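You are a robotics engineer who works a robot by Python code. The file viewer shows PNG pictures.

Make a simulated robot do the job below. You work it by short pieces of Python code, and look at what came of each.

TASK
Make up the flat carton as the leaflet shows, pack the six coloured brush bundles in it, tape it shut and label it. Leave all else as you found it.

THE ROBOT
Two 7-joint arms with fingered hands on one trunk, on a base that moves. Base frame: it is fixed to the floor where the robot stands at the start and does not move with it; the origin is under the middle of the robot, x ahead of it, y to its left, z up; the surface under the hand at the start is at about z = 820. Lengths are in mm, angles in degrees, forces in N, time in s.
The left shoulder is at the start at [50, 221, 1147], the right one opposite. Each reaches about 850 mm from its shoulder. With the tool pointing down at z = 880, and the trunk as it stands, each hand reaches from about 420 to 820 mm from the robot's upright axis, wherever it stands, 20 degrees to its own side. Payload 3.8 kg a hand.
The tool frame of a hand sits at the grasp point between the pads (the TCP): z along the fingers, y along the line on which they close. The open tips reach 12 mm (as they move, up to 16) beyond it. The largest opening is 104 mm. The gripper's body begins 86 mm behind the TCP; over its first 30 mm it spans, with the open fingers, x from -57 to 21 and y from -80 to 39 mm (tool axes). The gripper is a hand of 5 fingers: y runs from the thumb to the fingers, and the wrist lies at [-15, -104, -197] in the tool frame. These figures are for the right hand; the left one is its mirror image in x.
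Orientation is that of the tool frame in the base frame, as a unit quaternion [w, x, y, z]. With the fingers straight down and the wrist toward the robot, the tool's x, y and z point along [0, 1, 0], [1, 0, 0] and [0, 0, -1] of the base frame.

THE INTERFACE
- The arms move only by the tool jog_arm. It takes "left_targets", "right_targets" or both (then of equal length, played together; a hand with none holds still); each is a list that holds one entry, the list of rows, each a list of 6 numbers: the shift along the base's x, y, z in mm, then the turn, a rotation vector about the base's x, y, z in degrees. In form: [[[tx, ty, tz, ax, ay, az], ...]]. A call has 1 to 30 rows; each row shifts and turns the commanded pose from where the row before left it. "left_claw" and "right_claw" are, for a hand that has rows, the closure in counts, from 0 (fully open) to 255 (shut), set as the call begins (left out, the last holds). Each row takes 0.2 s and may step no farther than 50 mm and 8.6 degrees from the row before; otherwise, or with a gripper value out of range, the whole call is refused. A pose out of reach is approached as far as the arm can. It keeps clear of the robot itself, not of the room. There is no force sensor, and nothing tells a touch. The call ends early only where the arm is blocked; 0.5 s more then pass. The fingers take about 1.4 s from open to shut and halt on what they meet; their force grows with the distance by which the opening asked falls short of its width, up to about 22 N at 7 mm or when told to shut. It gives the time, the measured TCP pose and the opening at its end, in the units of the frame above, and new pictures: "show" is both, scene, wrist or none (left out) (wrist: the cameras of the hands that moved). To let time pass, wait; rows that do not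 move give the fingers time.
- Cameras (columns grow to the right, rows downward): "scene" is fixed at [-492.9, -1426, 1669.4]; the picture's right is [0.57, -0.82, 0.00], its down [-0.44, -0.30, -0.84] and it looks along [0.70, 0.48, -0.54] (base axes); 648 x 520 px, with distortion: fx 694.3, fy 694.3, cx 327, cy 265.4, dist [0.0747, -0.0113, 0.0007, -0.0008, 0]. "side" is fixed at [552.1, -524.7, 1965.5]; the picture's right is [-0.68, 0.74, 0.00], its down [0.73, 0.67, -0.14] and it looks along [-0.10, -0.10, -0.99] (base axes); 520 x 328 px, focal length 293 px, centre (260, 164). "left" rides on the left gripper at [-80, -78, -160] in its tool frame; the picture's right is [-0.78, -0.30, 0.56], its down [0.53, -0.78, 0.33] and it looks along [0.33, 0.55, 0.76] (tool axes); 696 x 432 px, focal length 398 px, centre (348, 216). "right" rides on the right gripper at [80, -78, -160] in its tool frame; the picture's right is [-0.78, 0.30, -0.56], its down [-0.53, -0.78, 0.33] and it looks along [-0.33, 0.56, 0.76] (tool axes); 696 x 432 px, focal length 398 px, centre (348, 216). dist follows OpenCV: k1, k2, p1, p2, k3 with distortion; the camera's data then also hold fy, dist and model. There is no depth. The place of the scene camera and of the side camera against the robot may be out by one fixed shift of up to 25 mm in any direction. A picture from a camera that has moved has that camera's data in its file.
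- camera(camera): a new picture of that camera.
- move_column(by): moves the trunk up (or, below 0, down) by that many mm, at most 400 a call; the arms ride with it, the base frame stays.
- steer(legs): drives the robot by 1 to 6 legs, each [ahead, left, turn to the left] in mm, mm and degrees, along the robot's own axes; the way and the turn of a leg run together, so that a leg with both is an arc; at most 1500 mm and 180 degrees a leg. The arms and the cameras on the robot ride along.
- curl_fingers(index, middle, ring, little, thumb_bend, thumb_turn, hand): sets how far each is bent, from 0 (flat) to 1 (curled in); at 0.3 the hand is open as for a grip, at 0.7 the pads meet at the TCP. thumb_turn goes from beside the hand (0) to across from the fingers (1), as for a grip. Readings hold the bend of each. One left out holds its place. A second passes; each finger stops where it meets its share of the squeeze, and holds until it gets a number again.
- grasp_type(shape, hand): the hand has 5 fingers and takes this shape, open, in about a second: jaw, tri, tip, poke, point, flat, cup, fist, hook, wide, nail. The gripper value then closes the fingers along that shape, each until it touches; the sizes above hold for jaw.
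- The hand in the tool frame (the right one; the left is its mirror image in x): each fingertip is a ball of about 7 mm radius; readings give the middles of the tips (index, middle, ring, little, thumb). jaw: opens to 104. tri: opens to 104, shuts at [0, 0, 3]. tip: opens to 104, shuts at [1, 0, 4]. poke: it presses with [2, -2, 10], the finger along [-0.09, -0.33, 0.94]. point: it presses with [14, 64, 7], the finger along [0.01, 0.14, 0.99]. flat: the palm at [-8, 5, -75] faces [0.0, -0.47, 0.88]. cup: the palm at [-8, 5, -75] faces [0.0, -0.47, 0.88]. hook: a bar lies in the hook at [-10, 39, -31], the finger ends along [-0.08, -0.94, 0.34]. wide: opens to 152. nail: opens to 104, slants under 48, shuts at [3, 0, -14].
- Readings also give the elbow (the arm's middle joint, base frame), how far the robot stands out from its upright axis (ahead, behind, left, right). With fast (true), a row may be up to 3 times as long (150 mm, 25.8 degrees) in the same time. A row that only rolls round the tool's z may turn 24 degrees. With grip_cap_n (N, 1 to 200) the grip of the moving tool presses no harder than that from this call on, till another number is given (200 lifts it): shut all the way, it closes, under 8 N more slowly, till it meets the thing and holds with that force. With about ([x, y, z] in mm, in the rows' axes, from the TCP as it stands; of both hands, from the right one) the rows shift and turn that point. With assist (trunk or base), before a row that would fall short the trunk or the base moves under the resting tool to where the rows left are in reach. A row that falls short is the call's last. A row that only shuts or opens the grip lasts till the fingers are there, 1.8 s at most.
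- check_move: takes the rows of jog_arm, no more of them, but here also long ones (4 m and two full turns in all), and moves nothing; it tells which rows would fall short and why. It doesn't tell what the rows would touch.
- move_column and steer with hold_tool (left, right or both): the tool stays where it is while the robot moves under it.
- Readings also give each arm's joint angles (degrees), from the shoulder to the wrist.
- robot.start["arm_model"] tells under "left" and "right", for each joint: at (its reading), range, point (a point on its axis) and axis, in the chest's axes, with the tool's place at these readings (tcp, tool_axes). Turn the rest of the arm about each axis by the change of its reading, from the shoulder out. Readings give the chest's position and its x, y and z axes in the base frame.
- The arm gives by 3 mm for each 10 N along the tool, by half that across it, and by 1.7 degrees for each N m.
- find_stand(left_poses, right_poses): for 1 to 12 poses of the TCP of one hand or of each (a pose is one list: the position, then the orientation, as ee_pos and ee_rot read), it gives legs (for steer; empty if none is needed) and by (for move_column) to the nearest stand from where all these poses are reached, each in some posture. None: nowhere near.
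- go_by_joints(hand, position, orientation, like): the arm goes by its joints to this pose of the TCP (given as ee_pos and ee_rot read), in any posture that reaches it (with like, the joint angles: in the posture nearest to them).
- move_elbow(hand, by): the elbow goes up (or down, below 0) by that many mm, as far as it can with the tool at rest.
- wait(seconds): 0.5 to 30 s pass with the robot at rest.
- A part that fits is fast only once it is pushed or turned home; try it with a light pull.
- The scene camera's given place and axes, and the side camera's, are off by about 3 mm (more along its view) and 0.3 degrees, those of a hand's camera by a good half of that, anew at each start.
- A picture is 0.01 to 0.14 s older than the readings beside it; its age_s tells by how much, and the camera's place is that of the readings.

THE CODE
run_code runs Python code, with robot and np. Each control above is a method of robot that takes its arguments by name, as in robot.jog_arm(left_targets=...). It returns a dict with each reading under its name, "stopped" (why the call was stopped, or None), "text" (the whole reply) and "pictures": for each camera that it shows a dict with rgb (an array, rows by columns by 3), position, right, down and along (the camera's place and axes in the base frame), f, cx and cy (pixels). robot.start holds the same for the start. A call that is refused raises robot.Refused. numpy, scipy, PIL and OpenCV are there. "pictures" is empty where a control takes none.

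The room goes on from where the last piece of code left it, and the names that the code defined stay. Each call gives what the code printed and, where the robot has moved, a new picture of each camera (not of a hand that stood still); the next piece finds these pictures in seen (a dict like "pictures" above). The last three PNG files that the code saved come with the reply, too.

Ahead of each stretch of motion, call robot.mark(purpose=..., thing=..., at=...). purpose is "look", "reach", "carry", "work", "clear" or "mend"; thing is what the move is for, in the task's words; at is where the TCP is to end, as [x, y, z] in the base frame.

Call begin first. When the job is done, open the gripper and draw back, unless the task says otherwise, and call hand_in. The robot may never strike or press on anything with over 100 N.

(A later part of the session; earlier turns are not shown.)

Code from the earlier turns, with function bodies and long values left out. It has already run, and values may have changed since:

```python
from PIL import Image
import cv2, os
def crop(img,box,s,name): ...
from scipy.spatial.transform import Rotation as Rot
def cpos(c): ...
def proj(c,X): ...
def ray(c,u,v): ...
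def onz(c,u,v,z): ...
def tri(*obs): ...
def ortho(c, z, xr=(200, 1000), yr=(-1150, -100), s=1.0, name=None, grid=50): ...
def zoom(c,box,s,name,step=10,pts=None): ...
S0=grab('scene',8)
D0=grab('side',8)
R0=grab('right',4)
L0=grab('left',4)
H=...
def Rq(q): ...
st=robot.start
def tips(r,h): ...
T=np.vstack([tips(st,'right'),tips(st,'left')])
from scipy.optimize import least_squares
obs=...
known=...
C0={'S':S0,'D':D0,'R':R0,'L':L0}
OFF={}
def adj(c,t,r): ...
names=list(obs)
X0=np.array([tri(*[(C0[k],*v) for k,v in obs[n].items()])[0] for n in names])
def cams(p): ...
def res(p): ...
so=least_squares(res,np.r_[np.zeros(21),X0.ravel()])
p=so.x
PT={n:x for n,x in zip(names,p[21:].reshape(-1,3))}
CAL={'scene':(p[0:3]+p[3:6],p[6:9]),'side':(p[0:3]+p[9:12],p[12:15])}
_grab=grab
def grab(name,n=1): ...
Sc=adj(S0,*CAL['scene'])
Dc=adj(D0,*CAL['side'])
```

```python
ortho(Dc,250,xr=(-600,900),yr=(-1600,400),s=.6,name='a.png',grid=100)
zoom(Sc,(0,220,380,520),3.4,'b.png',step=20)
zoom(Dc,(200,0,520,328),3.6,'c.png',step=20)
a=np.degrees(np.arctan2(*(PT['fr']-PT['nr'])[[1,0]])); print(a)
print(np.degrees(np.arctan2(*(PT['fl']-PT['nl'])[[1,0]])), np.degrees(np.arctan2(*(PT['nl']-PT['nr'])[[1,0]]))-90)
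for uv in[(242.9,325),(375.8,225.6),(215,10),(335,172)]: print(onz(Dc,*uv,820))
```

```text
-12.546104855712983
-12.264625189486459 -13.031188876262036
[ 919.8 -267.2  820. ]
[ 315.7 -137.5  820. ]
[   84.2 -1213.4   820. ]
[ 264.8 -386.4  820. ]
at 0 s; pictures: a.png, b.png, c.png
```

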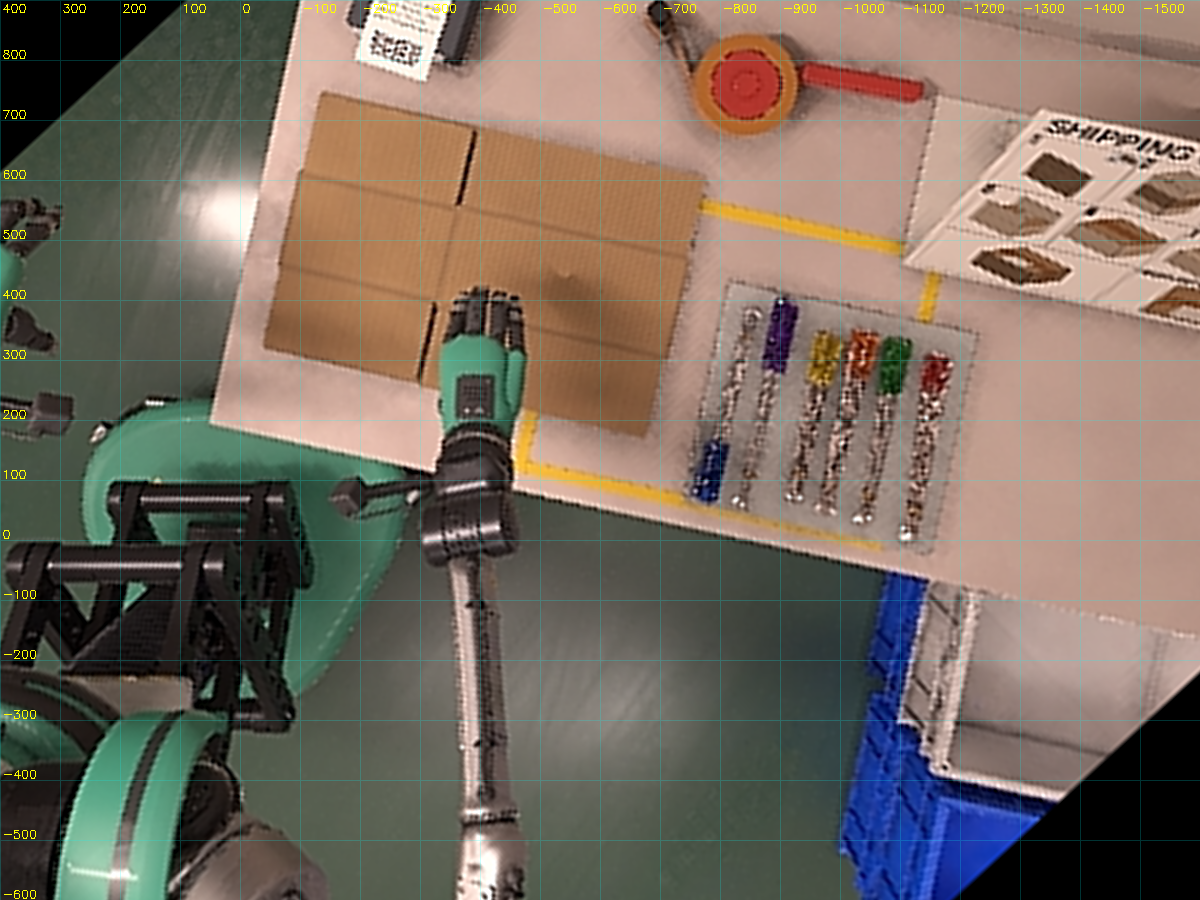

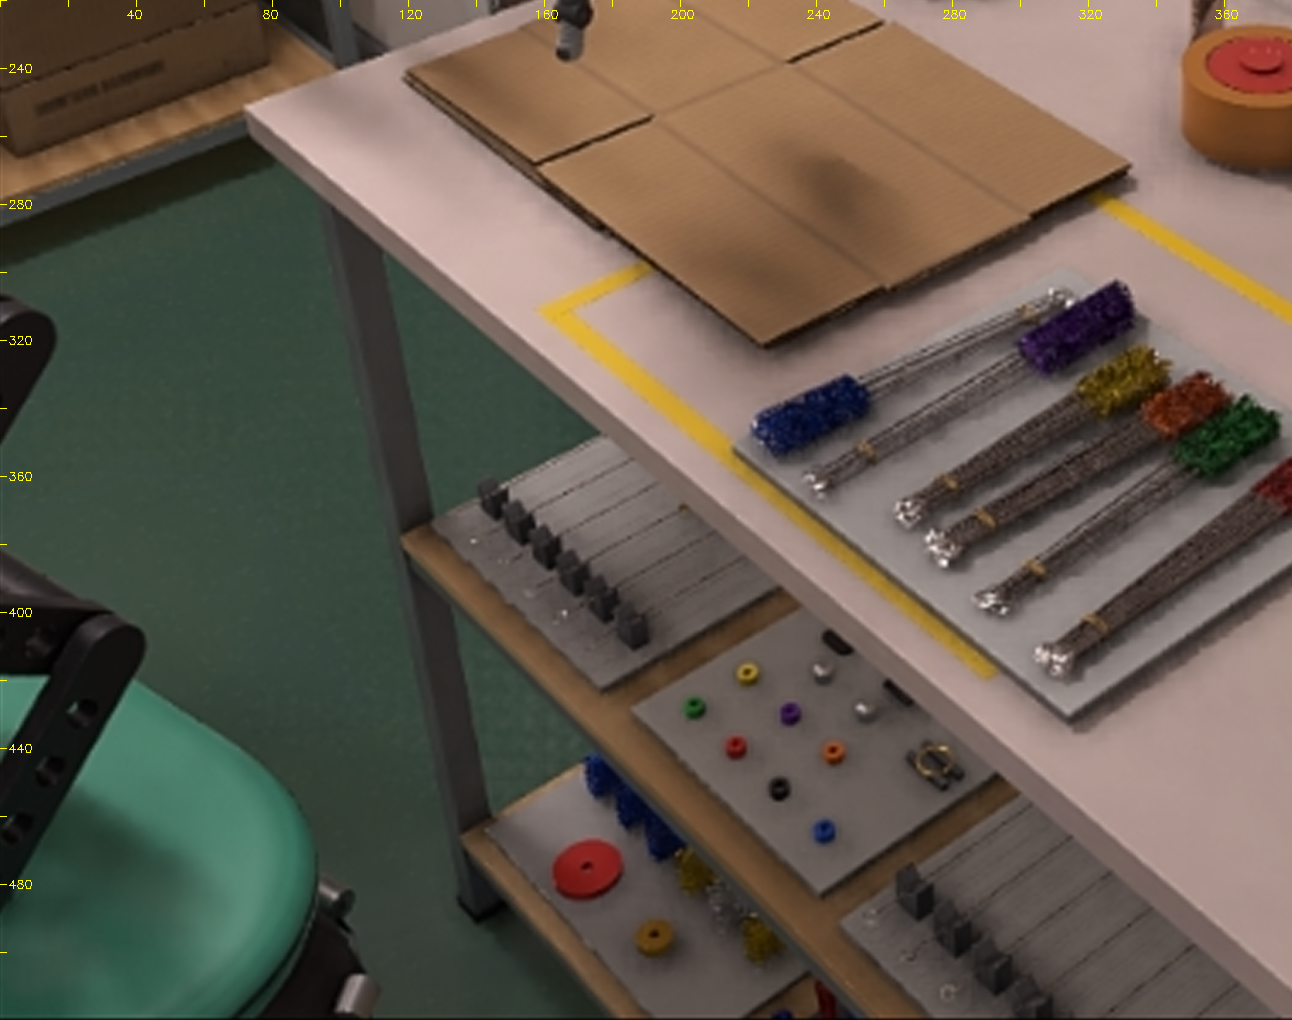

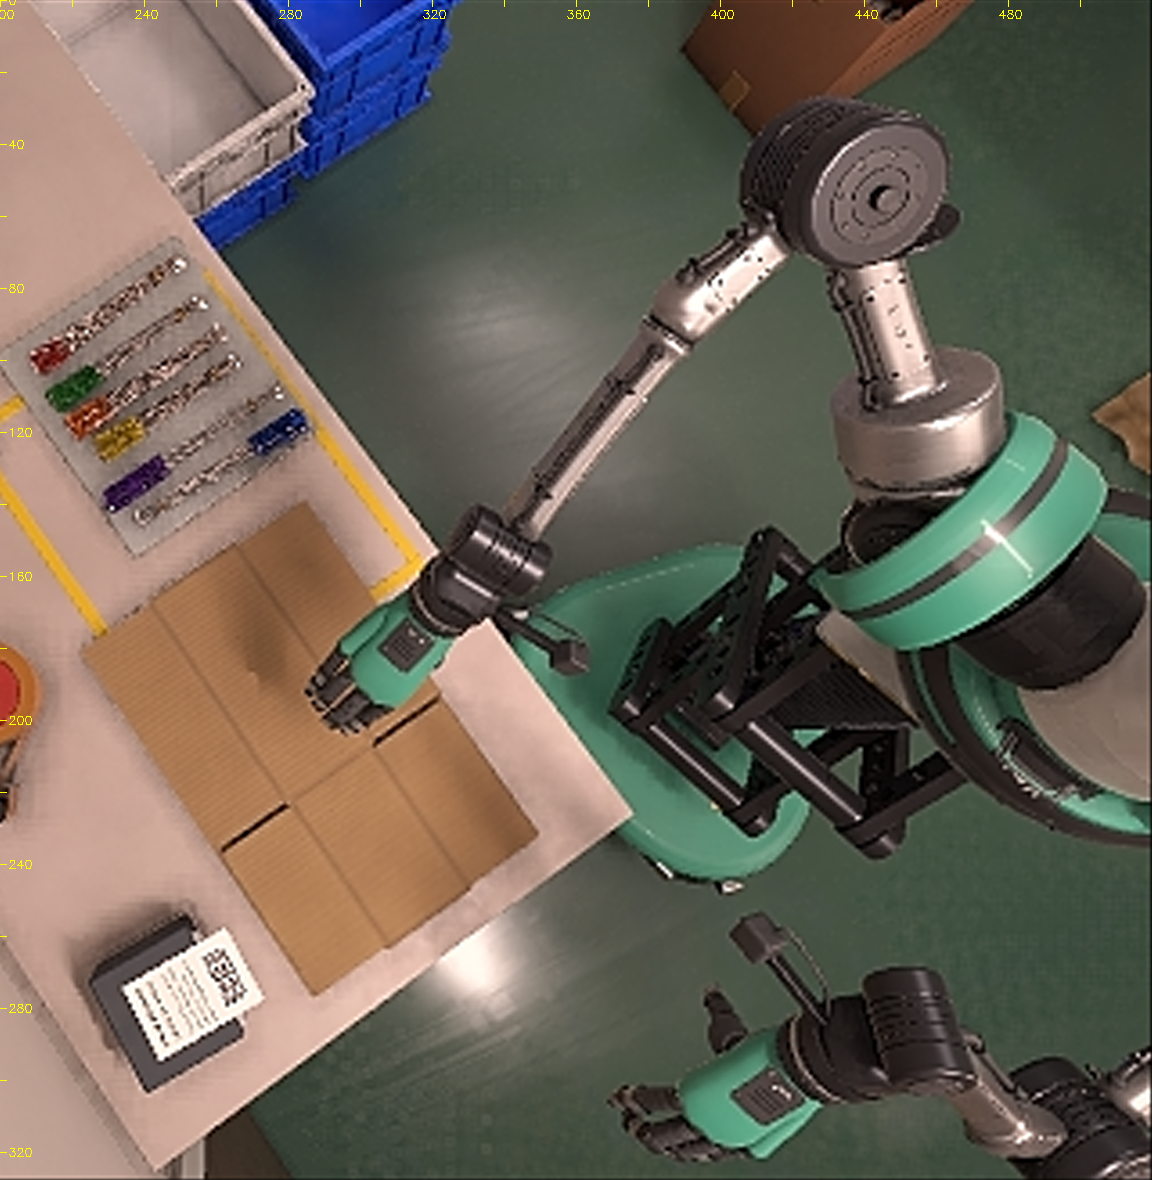

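```python
TH=-12.3; RT=Rot.from_euler('z',TH,degrees=True); OT=np.array([316,-137.5,820.])
def W(p): return OT+RT.apply(np.asarray(p,float))      # table -> base
def Tb(p): return RT.inv().apply(np.asarray(p,float)-OT)
for n in PT: print(n,Tb(PT[n]))
AM=robot.start['arm_model']
def fk(h,q,full=False):
    m=AM[h]; R=np.eye(3); t=np.zeros(3); pts=[];axs=[]
    for i in range(7):
        p=R@np.array(m['point'][i])+t; ax=R@np.array(m['axis'][i]); ax/=np.linalg.norm(ax)
        pts.append(p);axs.append(ax)
        Ri=Rot.from_rotvec(ax*np.radians(q[i]-m['at'][i])).as_matrix()
        R=Ri@R; t=Ri@(t-p)+p
    P=R@np.array(m['tcp'])+t; A=R@np.array(m['tool_axes']).T
    return (P,A,np.array(pts),np.array(axs)) if full else (P,A)
def ik(h,P,A,q0,it=60):
    m=AM[h]; lo,hi=np.array(m['range']).T; q=np.array(q0,float); mid=(lo+hi)/2; half=(hi-lo)/2
    for k in range(it):
        p,a,pts,axs=fk(h,q,True)
        e=np.r_[(P-p)/300,Rot.from_matrix(A@a.T).as_rotvec()]
        J=np.vstack([np.cross(axs,p-pts).T/300,axs.T])
        Ji=J.T@np.linalg.inv(J@J.T+2e-3*np.eye(6)); dq=Ji@e
        g=-((q-mid)/half)**5*0.15
        if k<it-8: dq+=(np.eye(7)-Ji@J)@g
        n=np.abs(dq).max(); dq*=min(1,.3/max(n,1e-9))
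        q=np.clip(q+np.degrees(dq),lo,hi)
        if k>3 and np.linalg.norm(e)<1e-3 and n<2e-3: break
    p,a=fk(h,q)
    return q,np.linalg.norm(P-p),np.degrees(np.linalg.norm(Rot.from_matrix(A@a.T).as_rotvec()))
def ort(c,z,ar=(-50,650),br=(-900,50),s=1.3,name=None,grid=50):
    xs=np.arange(ar[1],ar[0],-1/s); ys=np.arange(br[1],br[0],-1/s)
    Y,X=np.meshgrid(ys,xs); Pw=W(np.stack([X,Y,np.full_like(X,z)],-1).reshape(-1,3)).reshape(X.shape+(3,))
    uv=proj(c,Pw).astype(np.float32); uv[((Pw-cpos(c))@c['along'])<1]=-10
    im=cv2.remap(c['rgb'],uv[...,0],uv[...,1],cv2.INTER_CUBIC)
    if grid:
        ov=im.copy()
        for x in range(int(np.ceil(ar[0]/grid)*grid),ar[1]+1,grid):
            r=int((ar[1]-x)*s); cv2.line(ov,(0,r),(im.shape[1],r),(0,255,255),1)
            for I in(im,ov): cv2.putText(I,str(x),(2,r-2),0,.4,(255,255,0),1)
        for y in range(int(np.ceil(br[0]/grid)*grid),br[1]+1,grid):
            q=int((br[1]-y)*s); cv2.line(ov,(q,0),(q,im.shape[0]),(0,255,255),1)
            for I in(im,ov): cv2.putText(I,str(y),(q+2,12),0,.4,(255,255,0),1)
        im=cv2.addWeighted(im,.8,ov,.2,0)
    if name: Image.fromarray(im).save(name)
    return im
ort(Dc,10,name='a.png'); ort(Sc,10,name='b.png'); ort(R0,11,ar=(50,450),br=(-500,0),s=2.4,name='c.png')
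for h in('left','right'):
    P,A,pts,axs=fk(h,AM[h]['at'],True); print(h,np.linalg.norm(pts[3]-pts[1]),np.linalg.norm(pts[5]-pts[3]),A.T@(pts[5]-P),A.T@(pts[6]-P),np.round(A.T@axs[6],3).tolist())
print(Tb([0,0,0]))
print(Tb(tri((Sc,355.5,214.5),(Dc,198.5,225.3),(R0,510,129))[0]),Tb(tri((Sc,371,238.8),(Dc,195.5,192.3))[0]),Tb(tri((Sc,399.5,248.5),(Dc,180.7,183.6))[0]))
```

```text
nl [ 96.4 -42.5   6.6]
nso [  96.  -216.    12.7]
nsi [ 185.1 -216.    12.5]
fsi [ 295.4 -217.3   11.8]
fso [ 380.4 -219.9   14. ]
fr [ 383.6 -472.9    8.8]
nr [  91.  -471.6   11.1]
fl [385.5 -42.3   7.6]
tnl [-0.   0.  -2.3]
lb [ 445.5 -186.7    3. ]
l1 [422.2 -86.9  74.4]
l2 [ 415.6 -161.4   72.9]
l3 [ 528.  -173.1   76. ]
l4 [536.3 -96.7  75.4]
yel [  19.2 -342.7    2.3]
left 293.49475293435825 329.3682893054521 [  14.9 -104.4 -197.3] [  15.   -71.4 -153.3] [0.0, -0.602, -0.799]
right 293.43450717323617 329.3631885927752 [ -15.  -104.4 -197.3] [ -14.9  -71.4 -153.4] [-0.0, 0.602, 0.799]
[-338.   67. -820.]
[ 542.6 -385.7   53.3] [ 485.8 -492.4   53.5] [ 515.1 -553.3   42.9]
at 0 s; pictures: a.png, b.png, c.png
```

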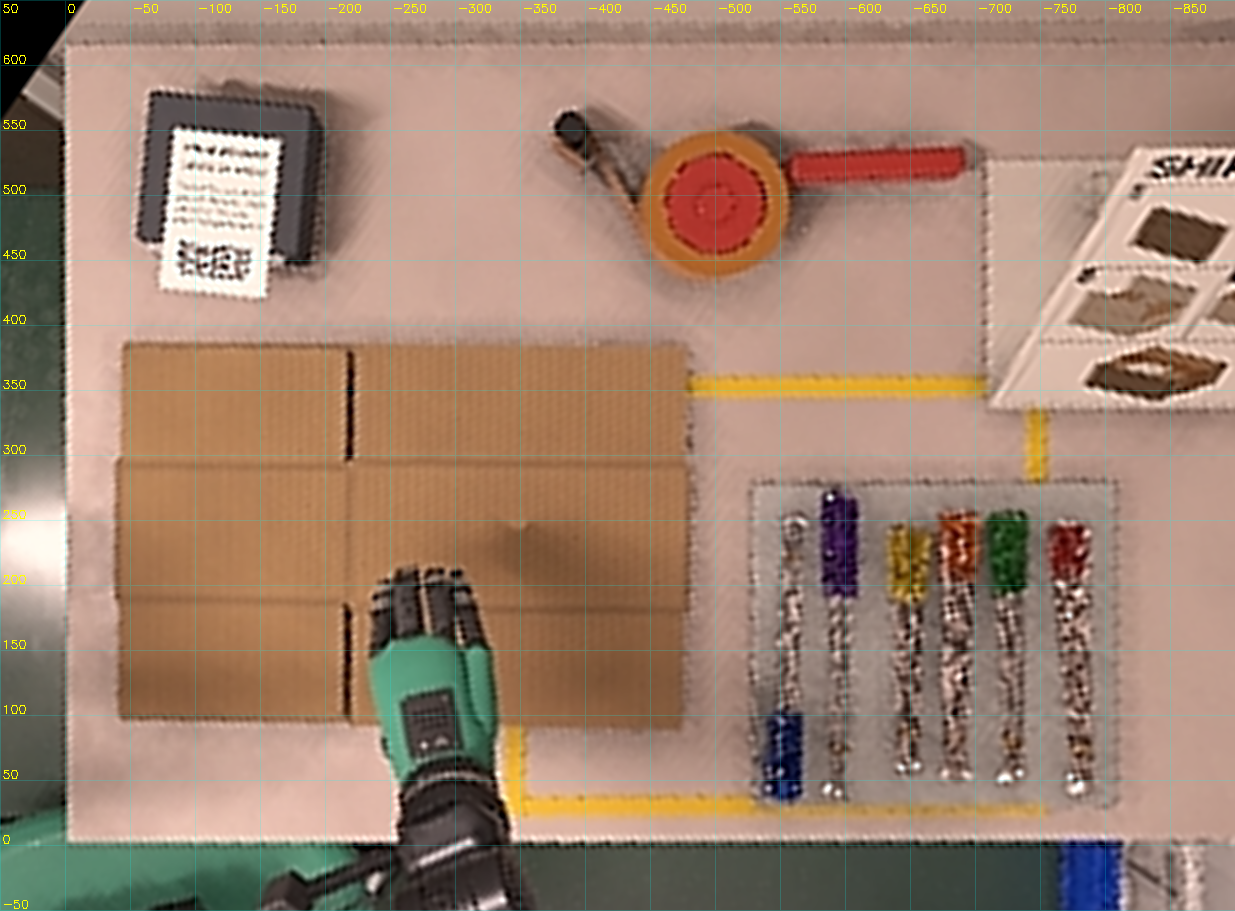

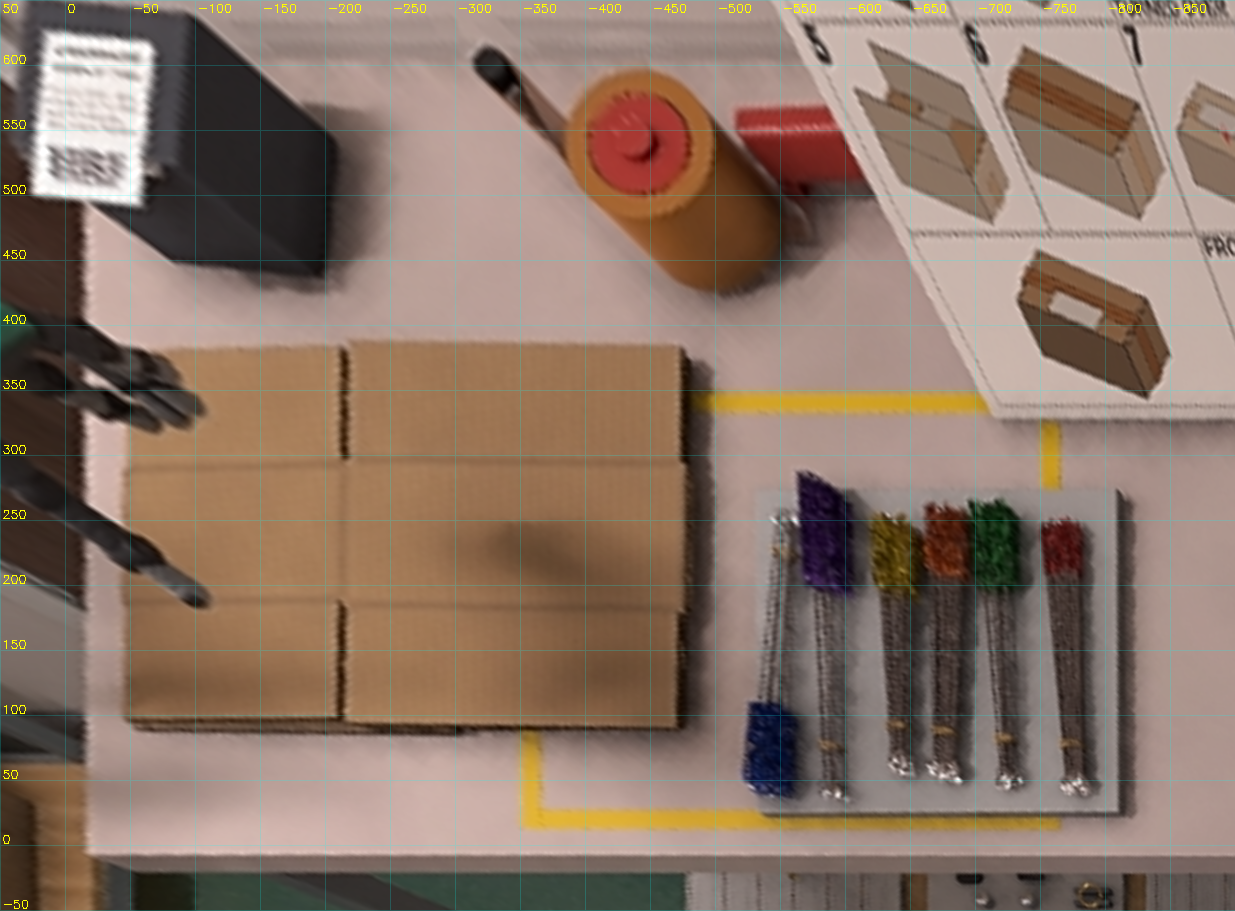

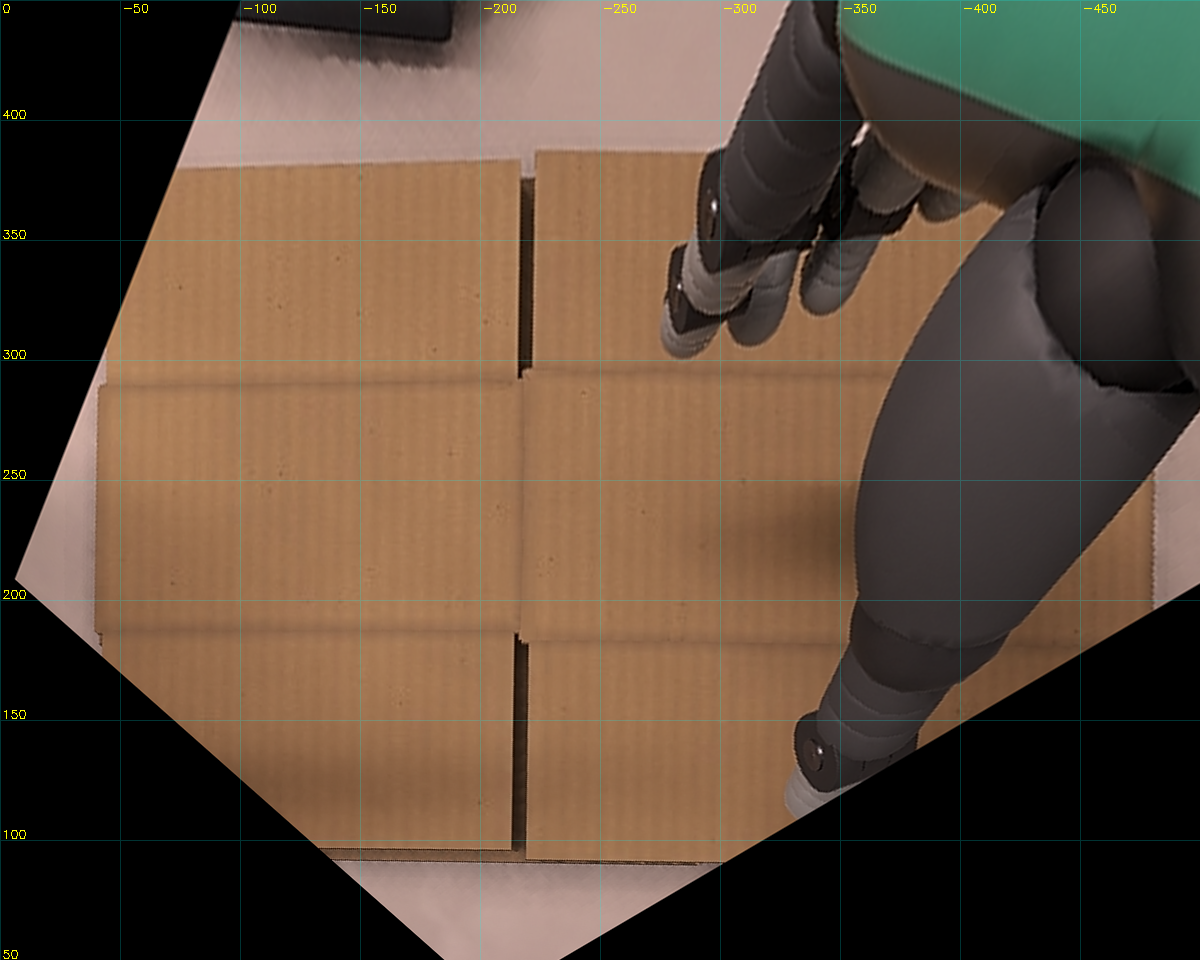

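```python
# base front, trunk knee, shelf edge
print('knee',tri((Sc,33,408),(Dc,384,175)),tri((Sc,6,320),(Dc,414,149)))
for z in(150,250,300,350): print(z,onz(Dc,345,170,z),onz(Sc,93,475,z))
for nm,uv in(('shelf1',(118,378)),('shelf2',(136,467)),('foot',(140,490))):
    d=ray(Sc,*uv);p=cpos(Sc)
    print(nm,[Tb(p+d*t).round(0).tolist() for t in np.linspace(1700,2400,8)][:0], Tb(onz(Sc,*uv,0)) if nm=='foot' else '')
def frame(z=None,y=None,x=None):
    n=lambda v:np.array(v,float)/np.linalg.norm(v)
    z=n(z)
    if y is not None: y=np.array(y,float); y=n(y-z*(y@z)); x=np.cross(y,z)
    else: x=np.array(x,float); x=n(x-z*(x@z)); y=np.cross(z,x)
    return Rot.from_matrix(np.array([x,y,z]).T)
def rv(ax,deg): 
    ax={'a':[1,0,0],'b':[0,1,0],'z':[0,0,1]}.get(ax,ax) if isinstance(ax,str) else ax
    ax=np.array(ax,float); return Rot.from_rotvec(ax/np.linalg.norm(ax)*np.radians(deg))
def quat(R): q=R.as_quat(); return [float(q[3]),float(q[0]),float(q[1]),float(q[2])]
def pose7(p,R): return [float(v) for v in W(p)]+quat(RT*R)
def sim(h,poses,stand=(-330,-260),dz=0,q0=None,pitch=8.1,cx=11.2,pr=True,yaw=0):
    Rc=rv('z',yaw)*rv('b',pitch); pc=np.array([stand[0],stand[1],1152.3-820+dz])+rv('z',yaw).apply([cx,0,0])
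    q=np.array(AM[h]['at'] if q0 is None else q0); out=[]
    for p,R in poses:
        q,e,a=ik(h,Rc.inv().apply(np.array(p)-pc),(Rc.inv()*R).as_matrix(),q)
        pts=fk(h,q,True)[2]
        if pr: print(h[0],np.round(p),'q',np.round(q).astype(int),'err %.0f %.0f'%(e,a),'elb',np.round(Rc.apply(pts[3])+pc),'wr',np.round(Rc.apply(pts[5])+pc))
        out.append(q)
    return out
Rdn=frame(z=[0,0,-1],y=[1,0,0])
Rr=frame(z=[0,0,-1],y=[0,1,0]); Rl=frame(z=[0,0,-1],y=[0,-1,0])
def at(tip,R,off): return np.array(tip,float)-R.apply(off)
sim('right',[(at([238,-482,8],Rr,[-11,59,4]),Rr),(at([238,-290,170],Rr,[-11,59,4]),Rr),([150,-300,87],rv('b',-90)*Rr),([150,-300,87],rv('b',-60)*Rr),([238,-300,230],Rr)])
sim('left',[(at([238,-32,8],Rl,[11,59,4]),Rl),([150,-40,87],rv('b',-90)*Rl),([150,-40,87],rv('b',-60)*Rl),([238,-40,230],Rl)])
print(robot.find_stand(right_poses=[pose7([520,-600,25],Rdn)]))
```

```text
knee (array([  72. , -197.2,  561.3]), [28.7, 28.7]) (array([  35.2, -255.2,  859.3]), [38.1, 38.1])
150 [  40.6 -274.4  150. ] [ 230.4 -142.1  150. ]
250 [  69.2 -287.6  250. ] [ 183.  -226.1  250. ]
300 [  83.5 -294.2  300. ] [ 159.3 -268.1  300. ]
350 [  97.8 -300.7  350. ] [ 135.5 -310.1  350. ]
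shelf1 [] 
shelf2 [] 
foot [] [  33.1  -30.  -820. ]
r [ 227. -541.   12.] q [ 63  45 -49  63  99 -86 -82] err 0 0 elb [ -86. -671.  215.] wr [ 242. -645.  209.]
r [ 227. -349.  174.] q [ 84  34 -60  76 102 -84 -50] err 0 0 elb [ -26. -621.  279.] wr [ 242. -453.  371.]
r [ 150 -300   87] q [ 13  45 -46 127 -47 -20 -11] err 0 0 elb [-241. -670.  106.] wr [ -47. -404.  102.]
r [ 150 -300   87] q [ 45  54 -63 133  15 -40 -24] err 0 0 elb [-152. -703.  183.] wr [ -13. -404.  199.]
r [ 238 -300  230] q [ 92  24 -62  68 103 -86 -46] err 0 0 elb [  -3. -578.  314.] wr [ 253. -404.  427.]
l [227.  27.  12.] q [ 63  45 -49  62  99 -86 -83] err 0 0 elb [-87. 153. 216.] wr [242. 131. 209.]
l [150 -40  87] q [  12   84  -46  125   76   31 -107] err 0 0 elb [-256.  250.  277.] wr [-47.  65. 102.]
l [150 -40  87] q [-19 109  -6 131 107  14 -93] err 0 0 elb [-212.  238.  396.] wr [-13.  65. 199.]
l [238 -40 230] q [-57 136  66  66 144 -80 -74] err 0 0 elb [-66. 144. 411.] wr [253.  64. 427.]
{'stopped': None, 'text': 'legs: [[-75.0, -600.0, 0.0], [0.0, 0.0, 15.0]]\nby: -200.0', 'legs': [[-75.0, -600.0, 0.0], [0.0, 0.0, 15.0]], 'by': -200.0, 'pictures': {}}
at 0 s; pictures: scene, side
```

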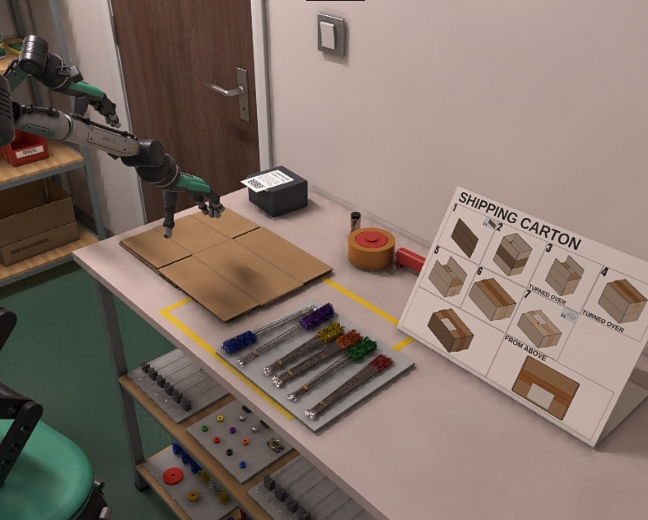

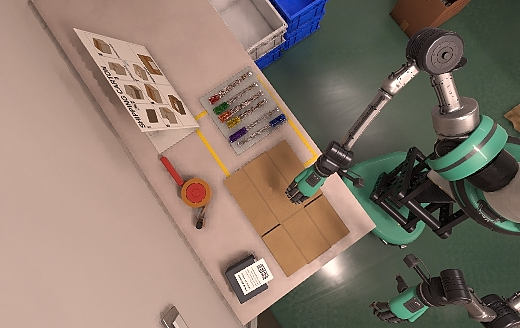

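```python
ST={}; CMD={}
def upd(r,sync=()):
    global LAST
    LAST=r
    for k,v in r.items():
        if k not in('pictures','text'): ST[k]=v
    for h in sync: CMD[h]=meas(h)
    if r.get('stopped'): print('STOPPED:',r['stopped'])
    return r
def meas(h): return Tb(ST[h+'_ee_pos']), RT.inv()*Rq(ST[h+'_ee_rot'])
def ttips(h):
    p,R=meas(h); return p+R.apply(np.array(ST[h+'_fingertips']))
def mark(purpose,thing,p): robot.mark(purpose=purpose,thing=thing,at=[float(round(v,1)) for v in W(p)])
def status(hs=('left','right')):
    for h in hs:
        p,R=meas(h); cp,cR=CMD[h]
        print(h,'p',p,'dev',p-cp,np.degrees((R*cR.inv()).as_rotvec()),'w',ST[h+'_gripper_width'],'q',np.round(ST[h+'_joint angles']).astype(int),'elb',Tb(ST[h+'_elbow']).round())
def drive(a,b,hd=0,**kw):
    x,y,t=ST['robot x, y, heading']; d=(W([a,b,0])-[x,y,0])[:2]; dt=TH+hd-t
    th=np.radians(dt); v=rv('z',-t-dt/2).apply([d[0],d[1],0])/np.sinc(th/2/np.pi)
    r=upd(robot.steer(legs=[[float(v[0]),float(v[1]),float(dt)]],**kw),('left','right'))
    x,y,t=ST['robot x, y, heading']; print('stand',Tb([x,y,0])[:2],t-TH); return r
upd(robot.start,('left','right'))
mark('reach','flat carton',[238,-590,40])
r=drive(-320,-260); print(r['text']); status()
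```

```text
stand [-316.3 -271. ] -0.09999999999999964
time_s: 3.0
left_ee_pos: [414.5, -503.5, 1042.0]
left_ee_rot: [-0.001, 0.779, 0.627, 0.0]
left_gripper_width: 103.9
left_shape: jaw
left_bend: [0.3, 0.3, 0.3, 0.3, 0.3, 0.97]
left_fingertips: [[-5.8, 58.1, 3.6], [10.6, 58.3, 4.1], [27.9, 60.8, 0.0], [42.6, 56.9, -18.5], [-0.6, -58.6, 2.0]]
left_joint angles: [75.2, 2.7, -52.7, 100.4, 27.9, -115.1, 60.7]
left_elbow: [314.1, -197.5, 1050.1]
right_ee_pos: [252.1, -845.9, 951.8]
right_ee_rot: [0.0, 0.779, 0.627, 0.0]
right_gripper_width: 103.8
right_shape: jaw
right_bend: [0.3, 0.3, 0.3, 0.3, 0.3, 0.97]
right_fingertips: [[6.4, 57.4, 3.0], [-10.4, 58.6, 3.6], [-27.8, 59.5, 0.5], [-42.3, 57.2, -18.9], [0.0, -59.3, 2.2]]
right_joint angles: [26.4, 129.4, -40.4, 124.9, 103.4, -21.0, 16.7]
right_elbow: [-132.1, -786.4, 1316.9]
trunk travel left (down, up): [-225.0, 231.0]
robot x, y, heading: [-50.8, -334.9, -12.4]
stands out: [569.0, 342.0, 329.0, 527.0]
chest position: [-40.5, -335.6, 1152.1]
chest axes: [[0.9671, -0.2118, -0.1409], [0.2141, 0.9768, 0.0008], [0.1375, -0.031, 0.99]]
left p [ 174.2 -336.6  222. ] dev [0. 0. 0.] [0. 0. 0.] w 103.9 q [  75    3  -53  100   28 -115   61] elb [ 11. -59. 230.]
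right p [  88.5 -705.8  131.8] dev [0. 0. 0.] [0. 0. 0.] w 103.8 q [ 26 129 -40 125 103 -21  17] elb [-300. -729.  497.]
at 3 s; pictures: scene, right, left, side
```

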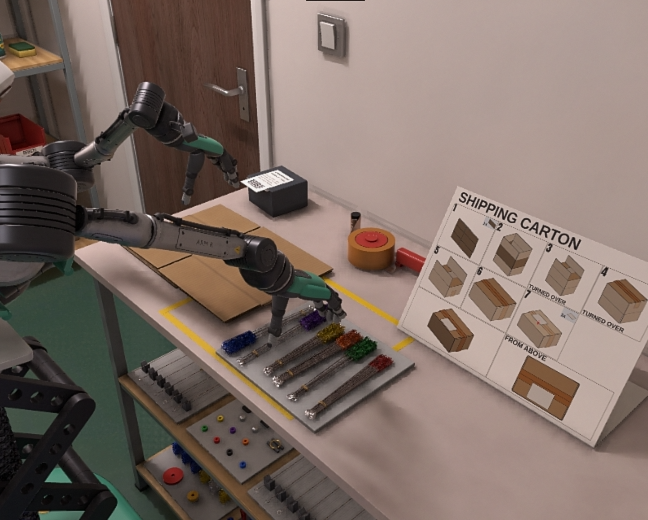

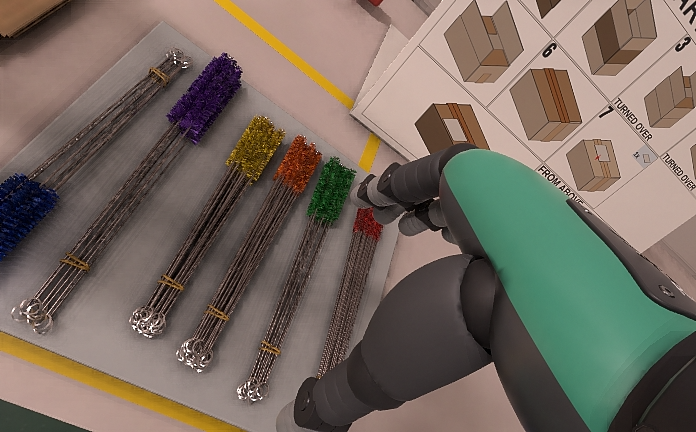

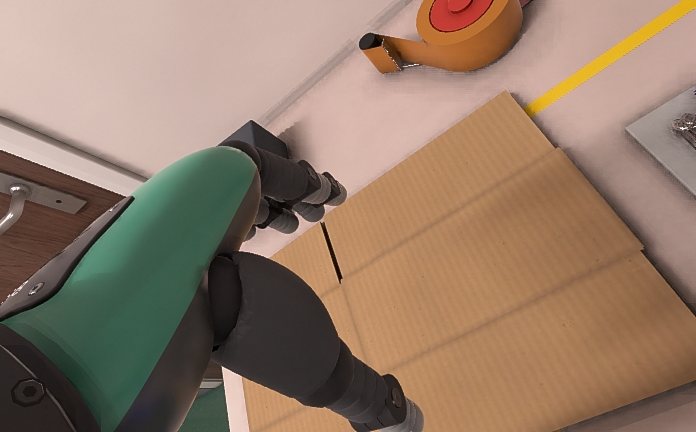

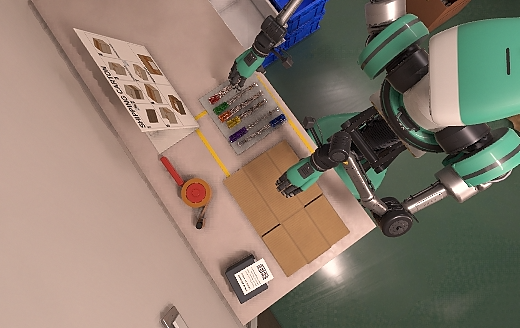

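```python
R1=grab('right',5); L1=grab('left',5)
ort(R1,15,ar=(0,320),br=(-850,-480),s=3,name='a.png')
zoom(L1,(345,0,545,100),7,'b.png')
zoom(R1,(400,0,696,210),4.5,'c.png',step=0)
print(Tb(tri((R0,510,129),(L1,371,41),(Sc,355.5,214.5))[0]))
for uv in[(566,149),(642,249),(508,91)]: print(Tb(onz(L1,*uv,832)))
print(Tb(tri((L1,322.5,224),(R0,347,111))[0]),Tb(tri((L1,341,282),(R0,300,157))[0]))
```

```text
[ 542.1 -387.    53.9]
[ 288.8 -482.8   12. ]
[ 180.6 -476.5   12. ]
[ 382.8 -477.9   12. ]
[ 375.  -220.3   19. ] [ 293.5 -217.6   14.2]
at 3 s; pictures: a.png, b.png, c.png
```

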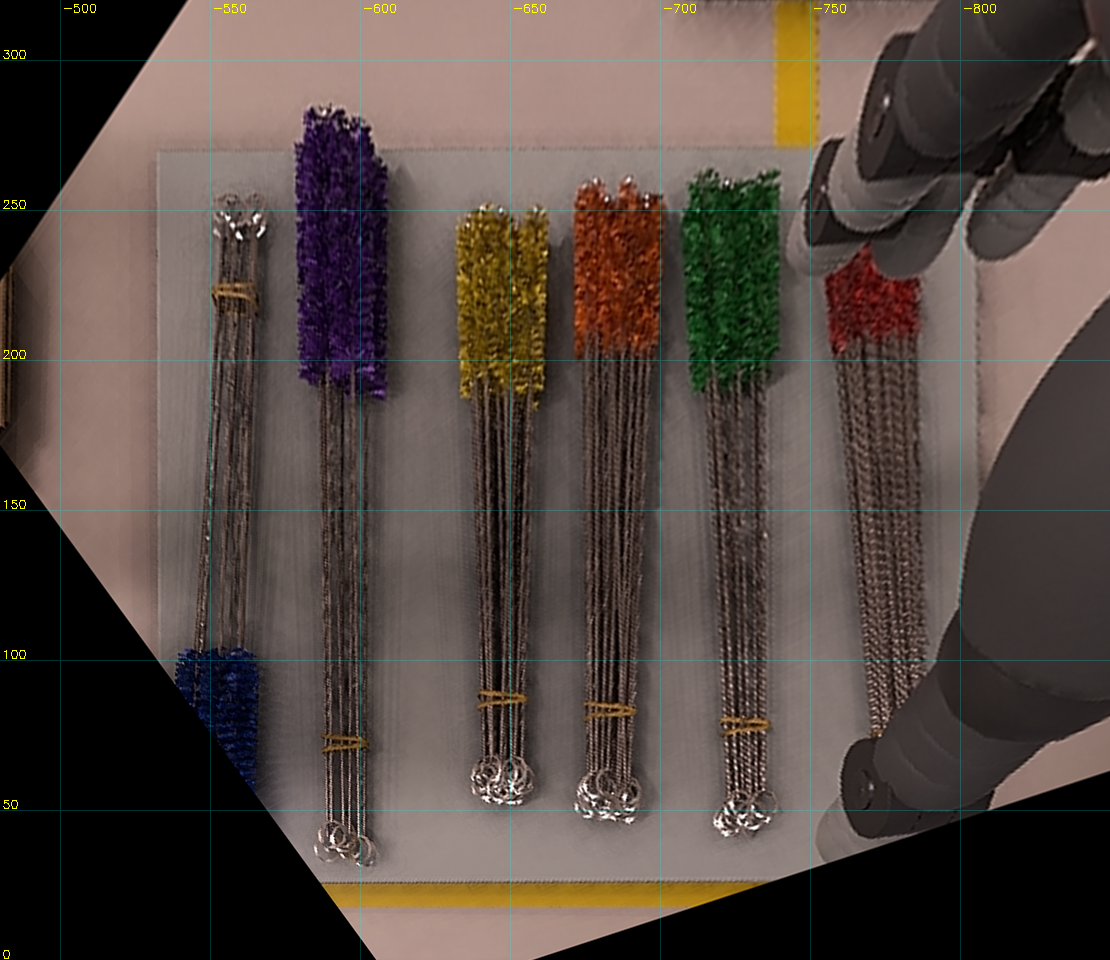

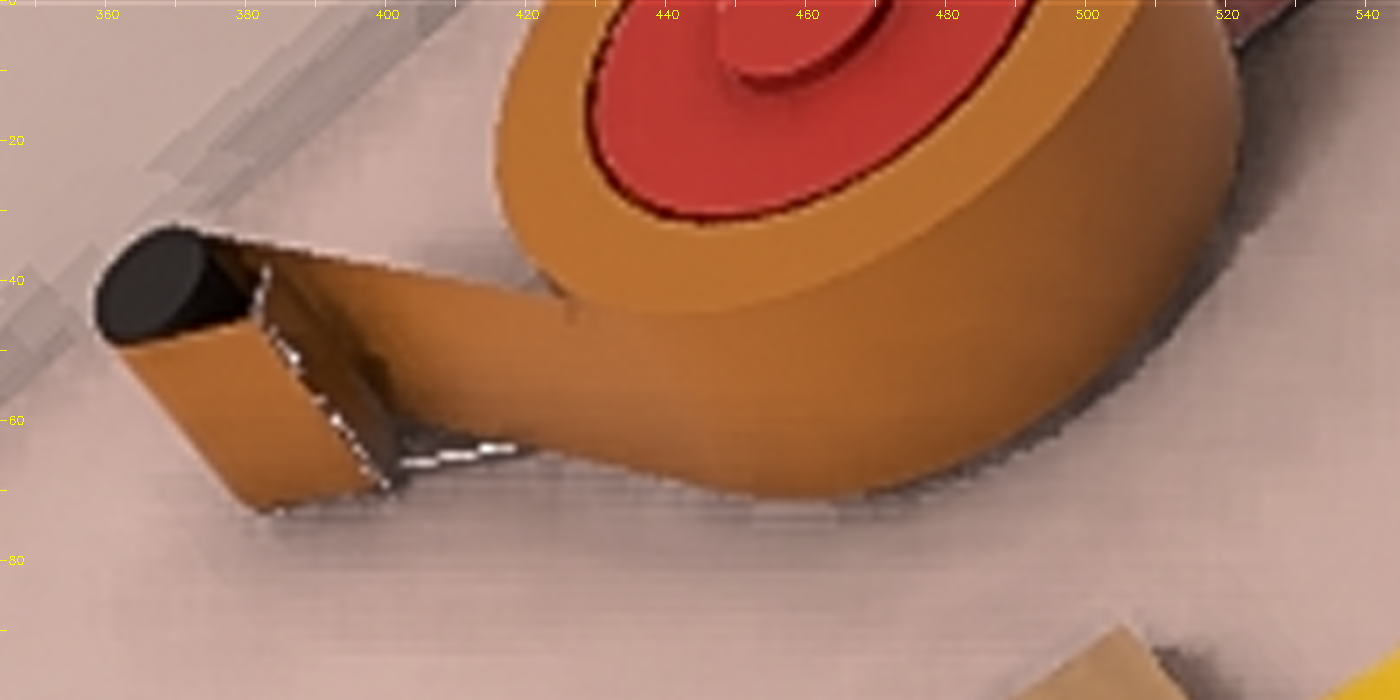

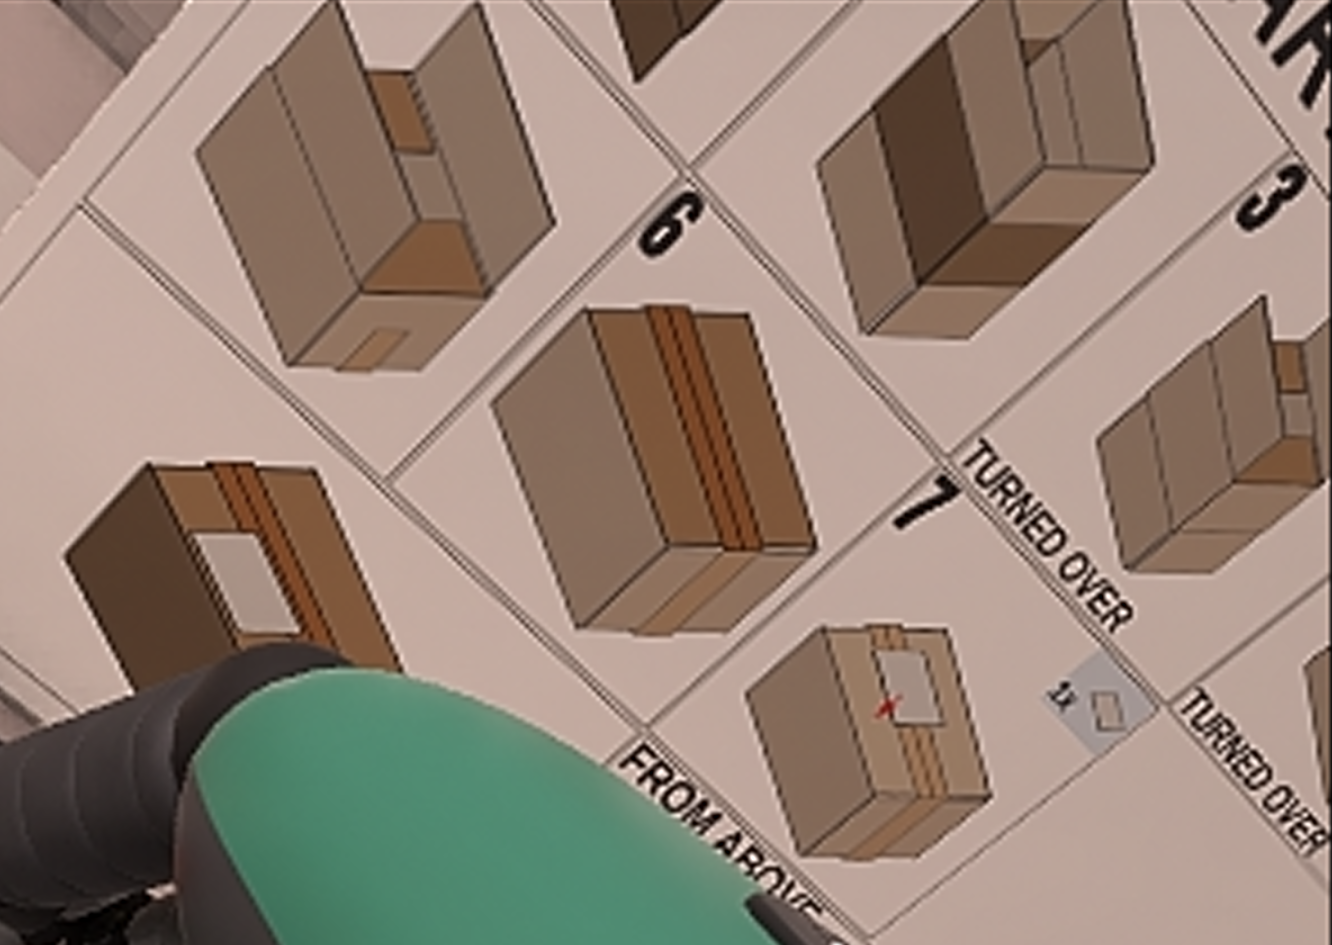

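```python
from scipy.spatial.transform import Slerp
def plan(paths,v=42,w=7.5,blend=0,ease=True):
    # paths: {hand:[(p,R),...]} same length; returns rows per hand
    hs=list(paths); K=len(paths[hs[0]]); full={h:[CMD[h]]+[(np.array(p,float),R) for p,R in paths[h]] for h in hs}
    seg=[max(max(np.linalg.norm(full[h][i+1][0]-full[h][i][0])/v,np.degrees((full[h][i+1][1]*full[h][i][1].inv()).magnitude())/w) for h in hs)+1e-6 for i in range(K)]
    s=np.r_[0,np.cumsum(seg)]; S=s[-1]
    def ev(h,t):
        P=np.array([x[0] for x in full[h]]); sl=Slerp(s,Rot.concatenate([x[1] for x in full[h]]))
        b=min(blend,t,S-t) if blend else 0
        ts=np.clip(t+np.linspace(-b,b,9),0,S) if b>1e-6 else np.array([min(max(t,0),S)])
        return np.array([np.interp(ts,s,P[:,k]).mean() for k in range(3)]), sl(ts).mean()
    if ease and S>1.5:
        n=int(np.ceil(S+1.0)); sp=np.ones(n); sp[0]=sp[-1]=.5
    else:
        n=max(1,int(np.ceil(S-1e-3))); sp=np.ones(n)
    ts=np.cumsum(sp)/sp.sum()*S; rows={}; poses={}
    for h in hs:
        pp,pR=CMD[h]; rows[h]=[]; poses[h]=[]
        for t in ts:
            p,R=ev(h,t); rows[h].append([float(x) for x in np.r_[RT.apply(p-pp),RT.apply(np.degrees((R*pR.inv()).as_rotvec()))]]); poses[h].append((p,R)); pp,pR=p,R
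    return rows,poses
def chk(left=None,right=None,**kw):
    paths={h:x for h,x in(('left',left),('right',right)) if x}
    rows,poses=plan(paths,**kw); n=len(next(iter(rows.values())))
    if n>30: rows,poses=plan(paths,**{**kw,'v':kw.get('v',42)*n/28,'w':kw.get('w',7.5)*n/28})
    r=robot.check_move(**{h+'_targets':[rows[h]] for h in rows}); print(n,'rows:',r['text'])
def go(left=None,right=None,lc=None,rc=None,cap=None,hold=0,assist=None,quiet=False,**kw):
    paths={h:x for h,x in(('left',left),('right',right)) if x}
    rows,poses=plan(paths,**kw)
    for h in rows: rows[h]+=[[0.]*6]*hold; poses[h]+=[poses[h][-1]]*hold
    n=len(next(iter(rows.values())))
    for i in range(0,n,30):
        a={h+'_targets':[rows[h][i:i+30]] for h in rows}
        if i==0:
            if lc is not None: a['left_claw']=int(lc)
            if rc is not None: a['right_claw']=int(rc)
            if cap is not None: a['grip_cap_n']=cap
        if assist: a['assist']=assist
        r=upd(robot.jog_arm(**a))
        for h in rows: CMD[h]=poses[h][min(i+30,n)-1]
        bad=[h for h in rows if np.linalg.norm(meas(h)[0]-CMD[h][0])>25]
        if r.get('stopped') or bad:
            print(r['text'][:600]); status(list(rows))
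            for h in rows: CMD[h]=meas(h)
            raise RuntimeError('fell short')
    if not quiet: status(list(rows))
    return r
def shape(s,h): r=upd(robot.grasp_type(shape=s,hand=h)); print(h,s,ST[h+'_bend'],ST[h+'_fingertips']); return r
def curl(h,**kw): r=upd(robot.curl_fingers(hand=h,**kw)); print(h,ST[h+'_bend'],ST[h+'_fingertips']); return r
mark('reach','flat carton',[238,-590,40])
shape('flat','right'); shape('flat','left')
```

```text
right flat [0.0, 0.04, 0.05, 0.04, 0.34, 0.18] [[10.7, 95.8, -22.8], [-9.3, 100.8, -13.9], [-32.2, 92.7, -16.5], [-54.1, 72.4, -32.3], [47.7, 51.3, -45.6]]
left flat [0.02, 0.04, 0.05, 0.04, 0.34, 0.18] [[-11.2, 93.3, -21.0], [11.0, 101.5, -14.2], [32.9, 92.0, -17.4], [54.6, 73.2, -31.9], [-46.9, 53.3, -45.4]]
at 5 s; pictures: scene, right, left, side
```

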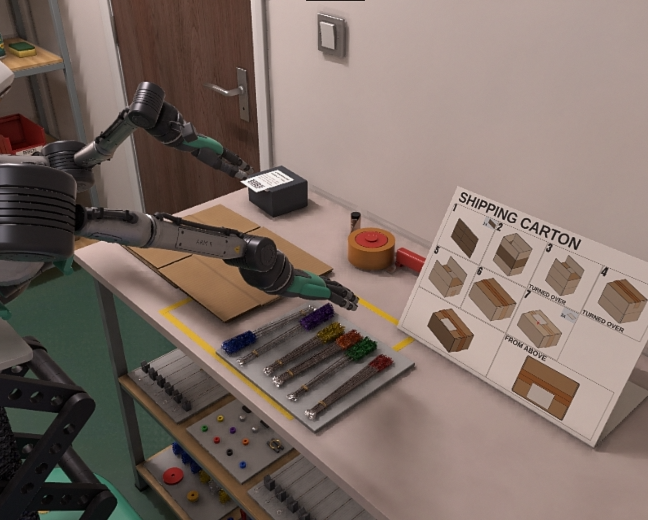

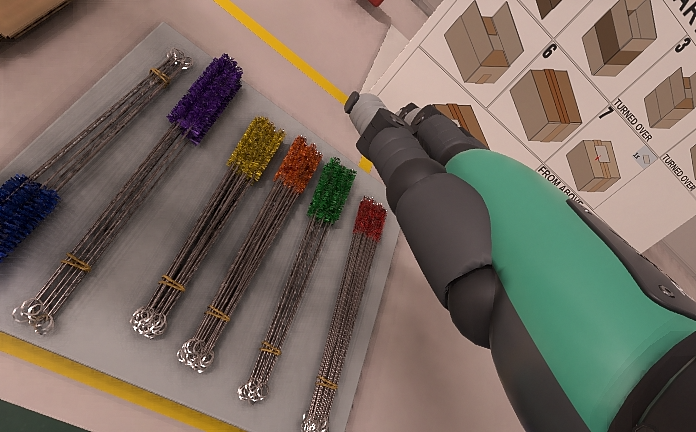

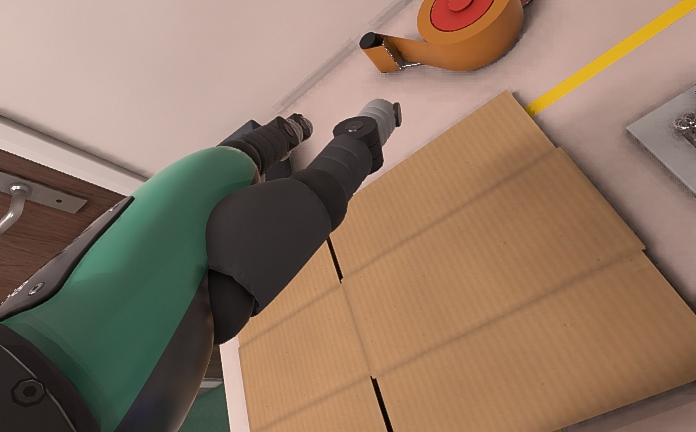

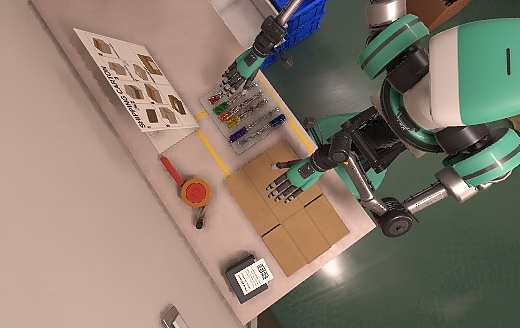

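```python
def align(u1,v1,u2,v2):
    # rotation taking tool vectors u1 (exact), v1 (approx) to u2, v2
    def F(u,v):
        u=np.array(u,float);u/=np.linalg.norm(u);v=np.array(v,float);v=v-u*(u@v);v/=np.linalg.norm(v);return np.array([u,v,np.cross(u,v)]).T
    return Rot.from_matrix(F(u2,v2)@F(u1,v1).T)
FT={h:np.array(ST[h+'_fingertips']) for h in('left','right')}
TIP={h:(FT[h][0]+FT[h][1])/2 for h in FT}
def Rsq(h,pit):
    s=1 if h=='right' else -1
    return align(FT[h][0]-FT[h][1],[0,.88,.47],[-1,0,0],[0,s*np.cos(np.radians(pit)),-np.sin(np.radians(pit))])
def tp(h,tip,R): return (at(tip,R,TIP[h]),R)
RR=Rsq('right',48); RL=Rsq('left',48)
pr=tp('right',[238,-496,28],RR); pl=tp('left',[238,-23,28],RL)
print(pr[0]+RR.apply(FT['right'])); print(pl[0]+RL.apply(FT['left']))
sim('right',[pr,tp('right',[238,-400,150],RR),tp('right',[238,-270,170],RR)],stand=(-316,-271),q0=ST['right_joint angles'])
sim('left',[pl],stand=(-316,-271),q0=ST['left_joint angles'])
PL=[(pl[0]+[0,-20,110],Slerp([0,1],Rot.concatenate([CMD['left'][1],RL]))(.85)),pl]
PR=[(pr[0]+[-10,-10,60],Slerp([0,1],Rot.concatenate([CMD['right'][1],RR]))(.85)),pr]
chk(PL,PR,blend=1.5)
```

```text
[[ 225.3 -496.    28. ]
 [ 250.7 -496.    28. ]
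 [ 265.4 -508.8   42.6]
 [ 272.6 -531.8   65.9]
 [ 177.4 -514.1   47.2]]
[[225.7 -23.   28. ]
 [250.3 -23.   28. ]
 [266.  -11.1  41.9]
 [275.3   4.6  68.3]
 [173.4  -4.2  47.7]]
r [ 204. -593.   36.] q [-40 122  23 106 102 -29 -43] err 0 0 elb [-125. -734.  416.] wr [ 130. -614.  246.]
r [ 204. -497.  158.] q [-34 127  40 112 102 -46 -28] err 0 0 elb [-121. -715.  452.] wr [ 130. -518.  368.]
r [ 204. -367.  178.] q [-45 143  58 108  97 -51  -8] err 0 0 elb [ -57. -649.  462.] wr [ 130. -388.  388.]
l [211.  71.  41.] q [ 47  69 -43 104  75 -64 -53] err 0 0 elb [-170.  215.  245.] wr [135.  91. 251.]
14 rows: every row is in reach
left fingertips at the last pose, as now bent (base frame): [[532.0, -206.0, 849.0], [556.0, -211.0, 848.0], [573.0, -203.0, 862.0], [585.0, -190.0, 889.0], [485.0, -176.0, 868.0]]
right fingertips at the last pose, as now bent (base frame): [[430.0, -670.0, 849.0], [456.0, -675.0, 849.0], [468.0, -690.0, 864.0], [469.0, -715.0, 886.0], [380.0, -677.0, 869.0]]
at 5 s; pictures: scene, side
```

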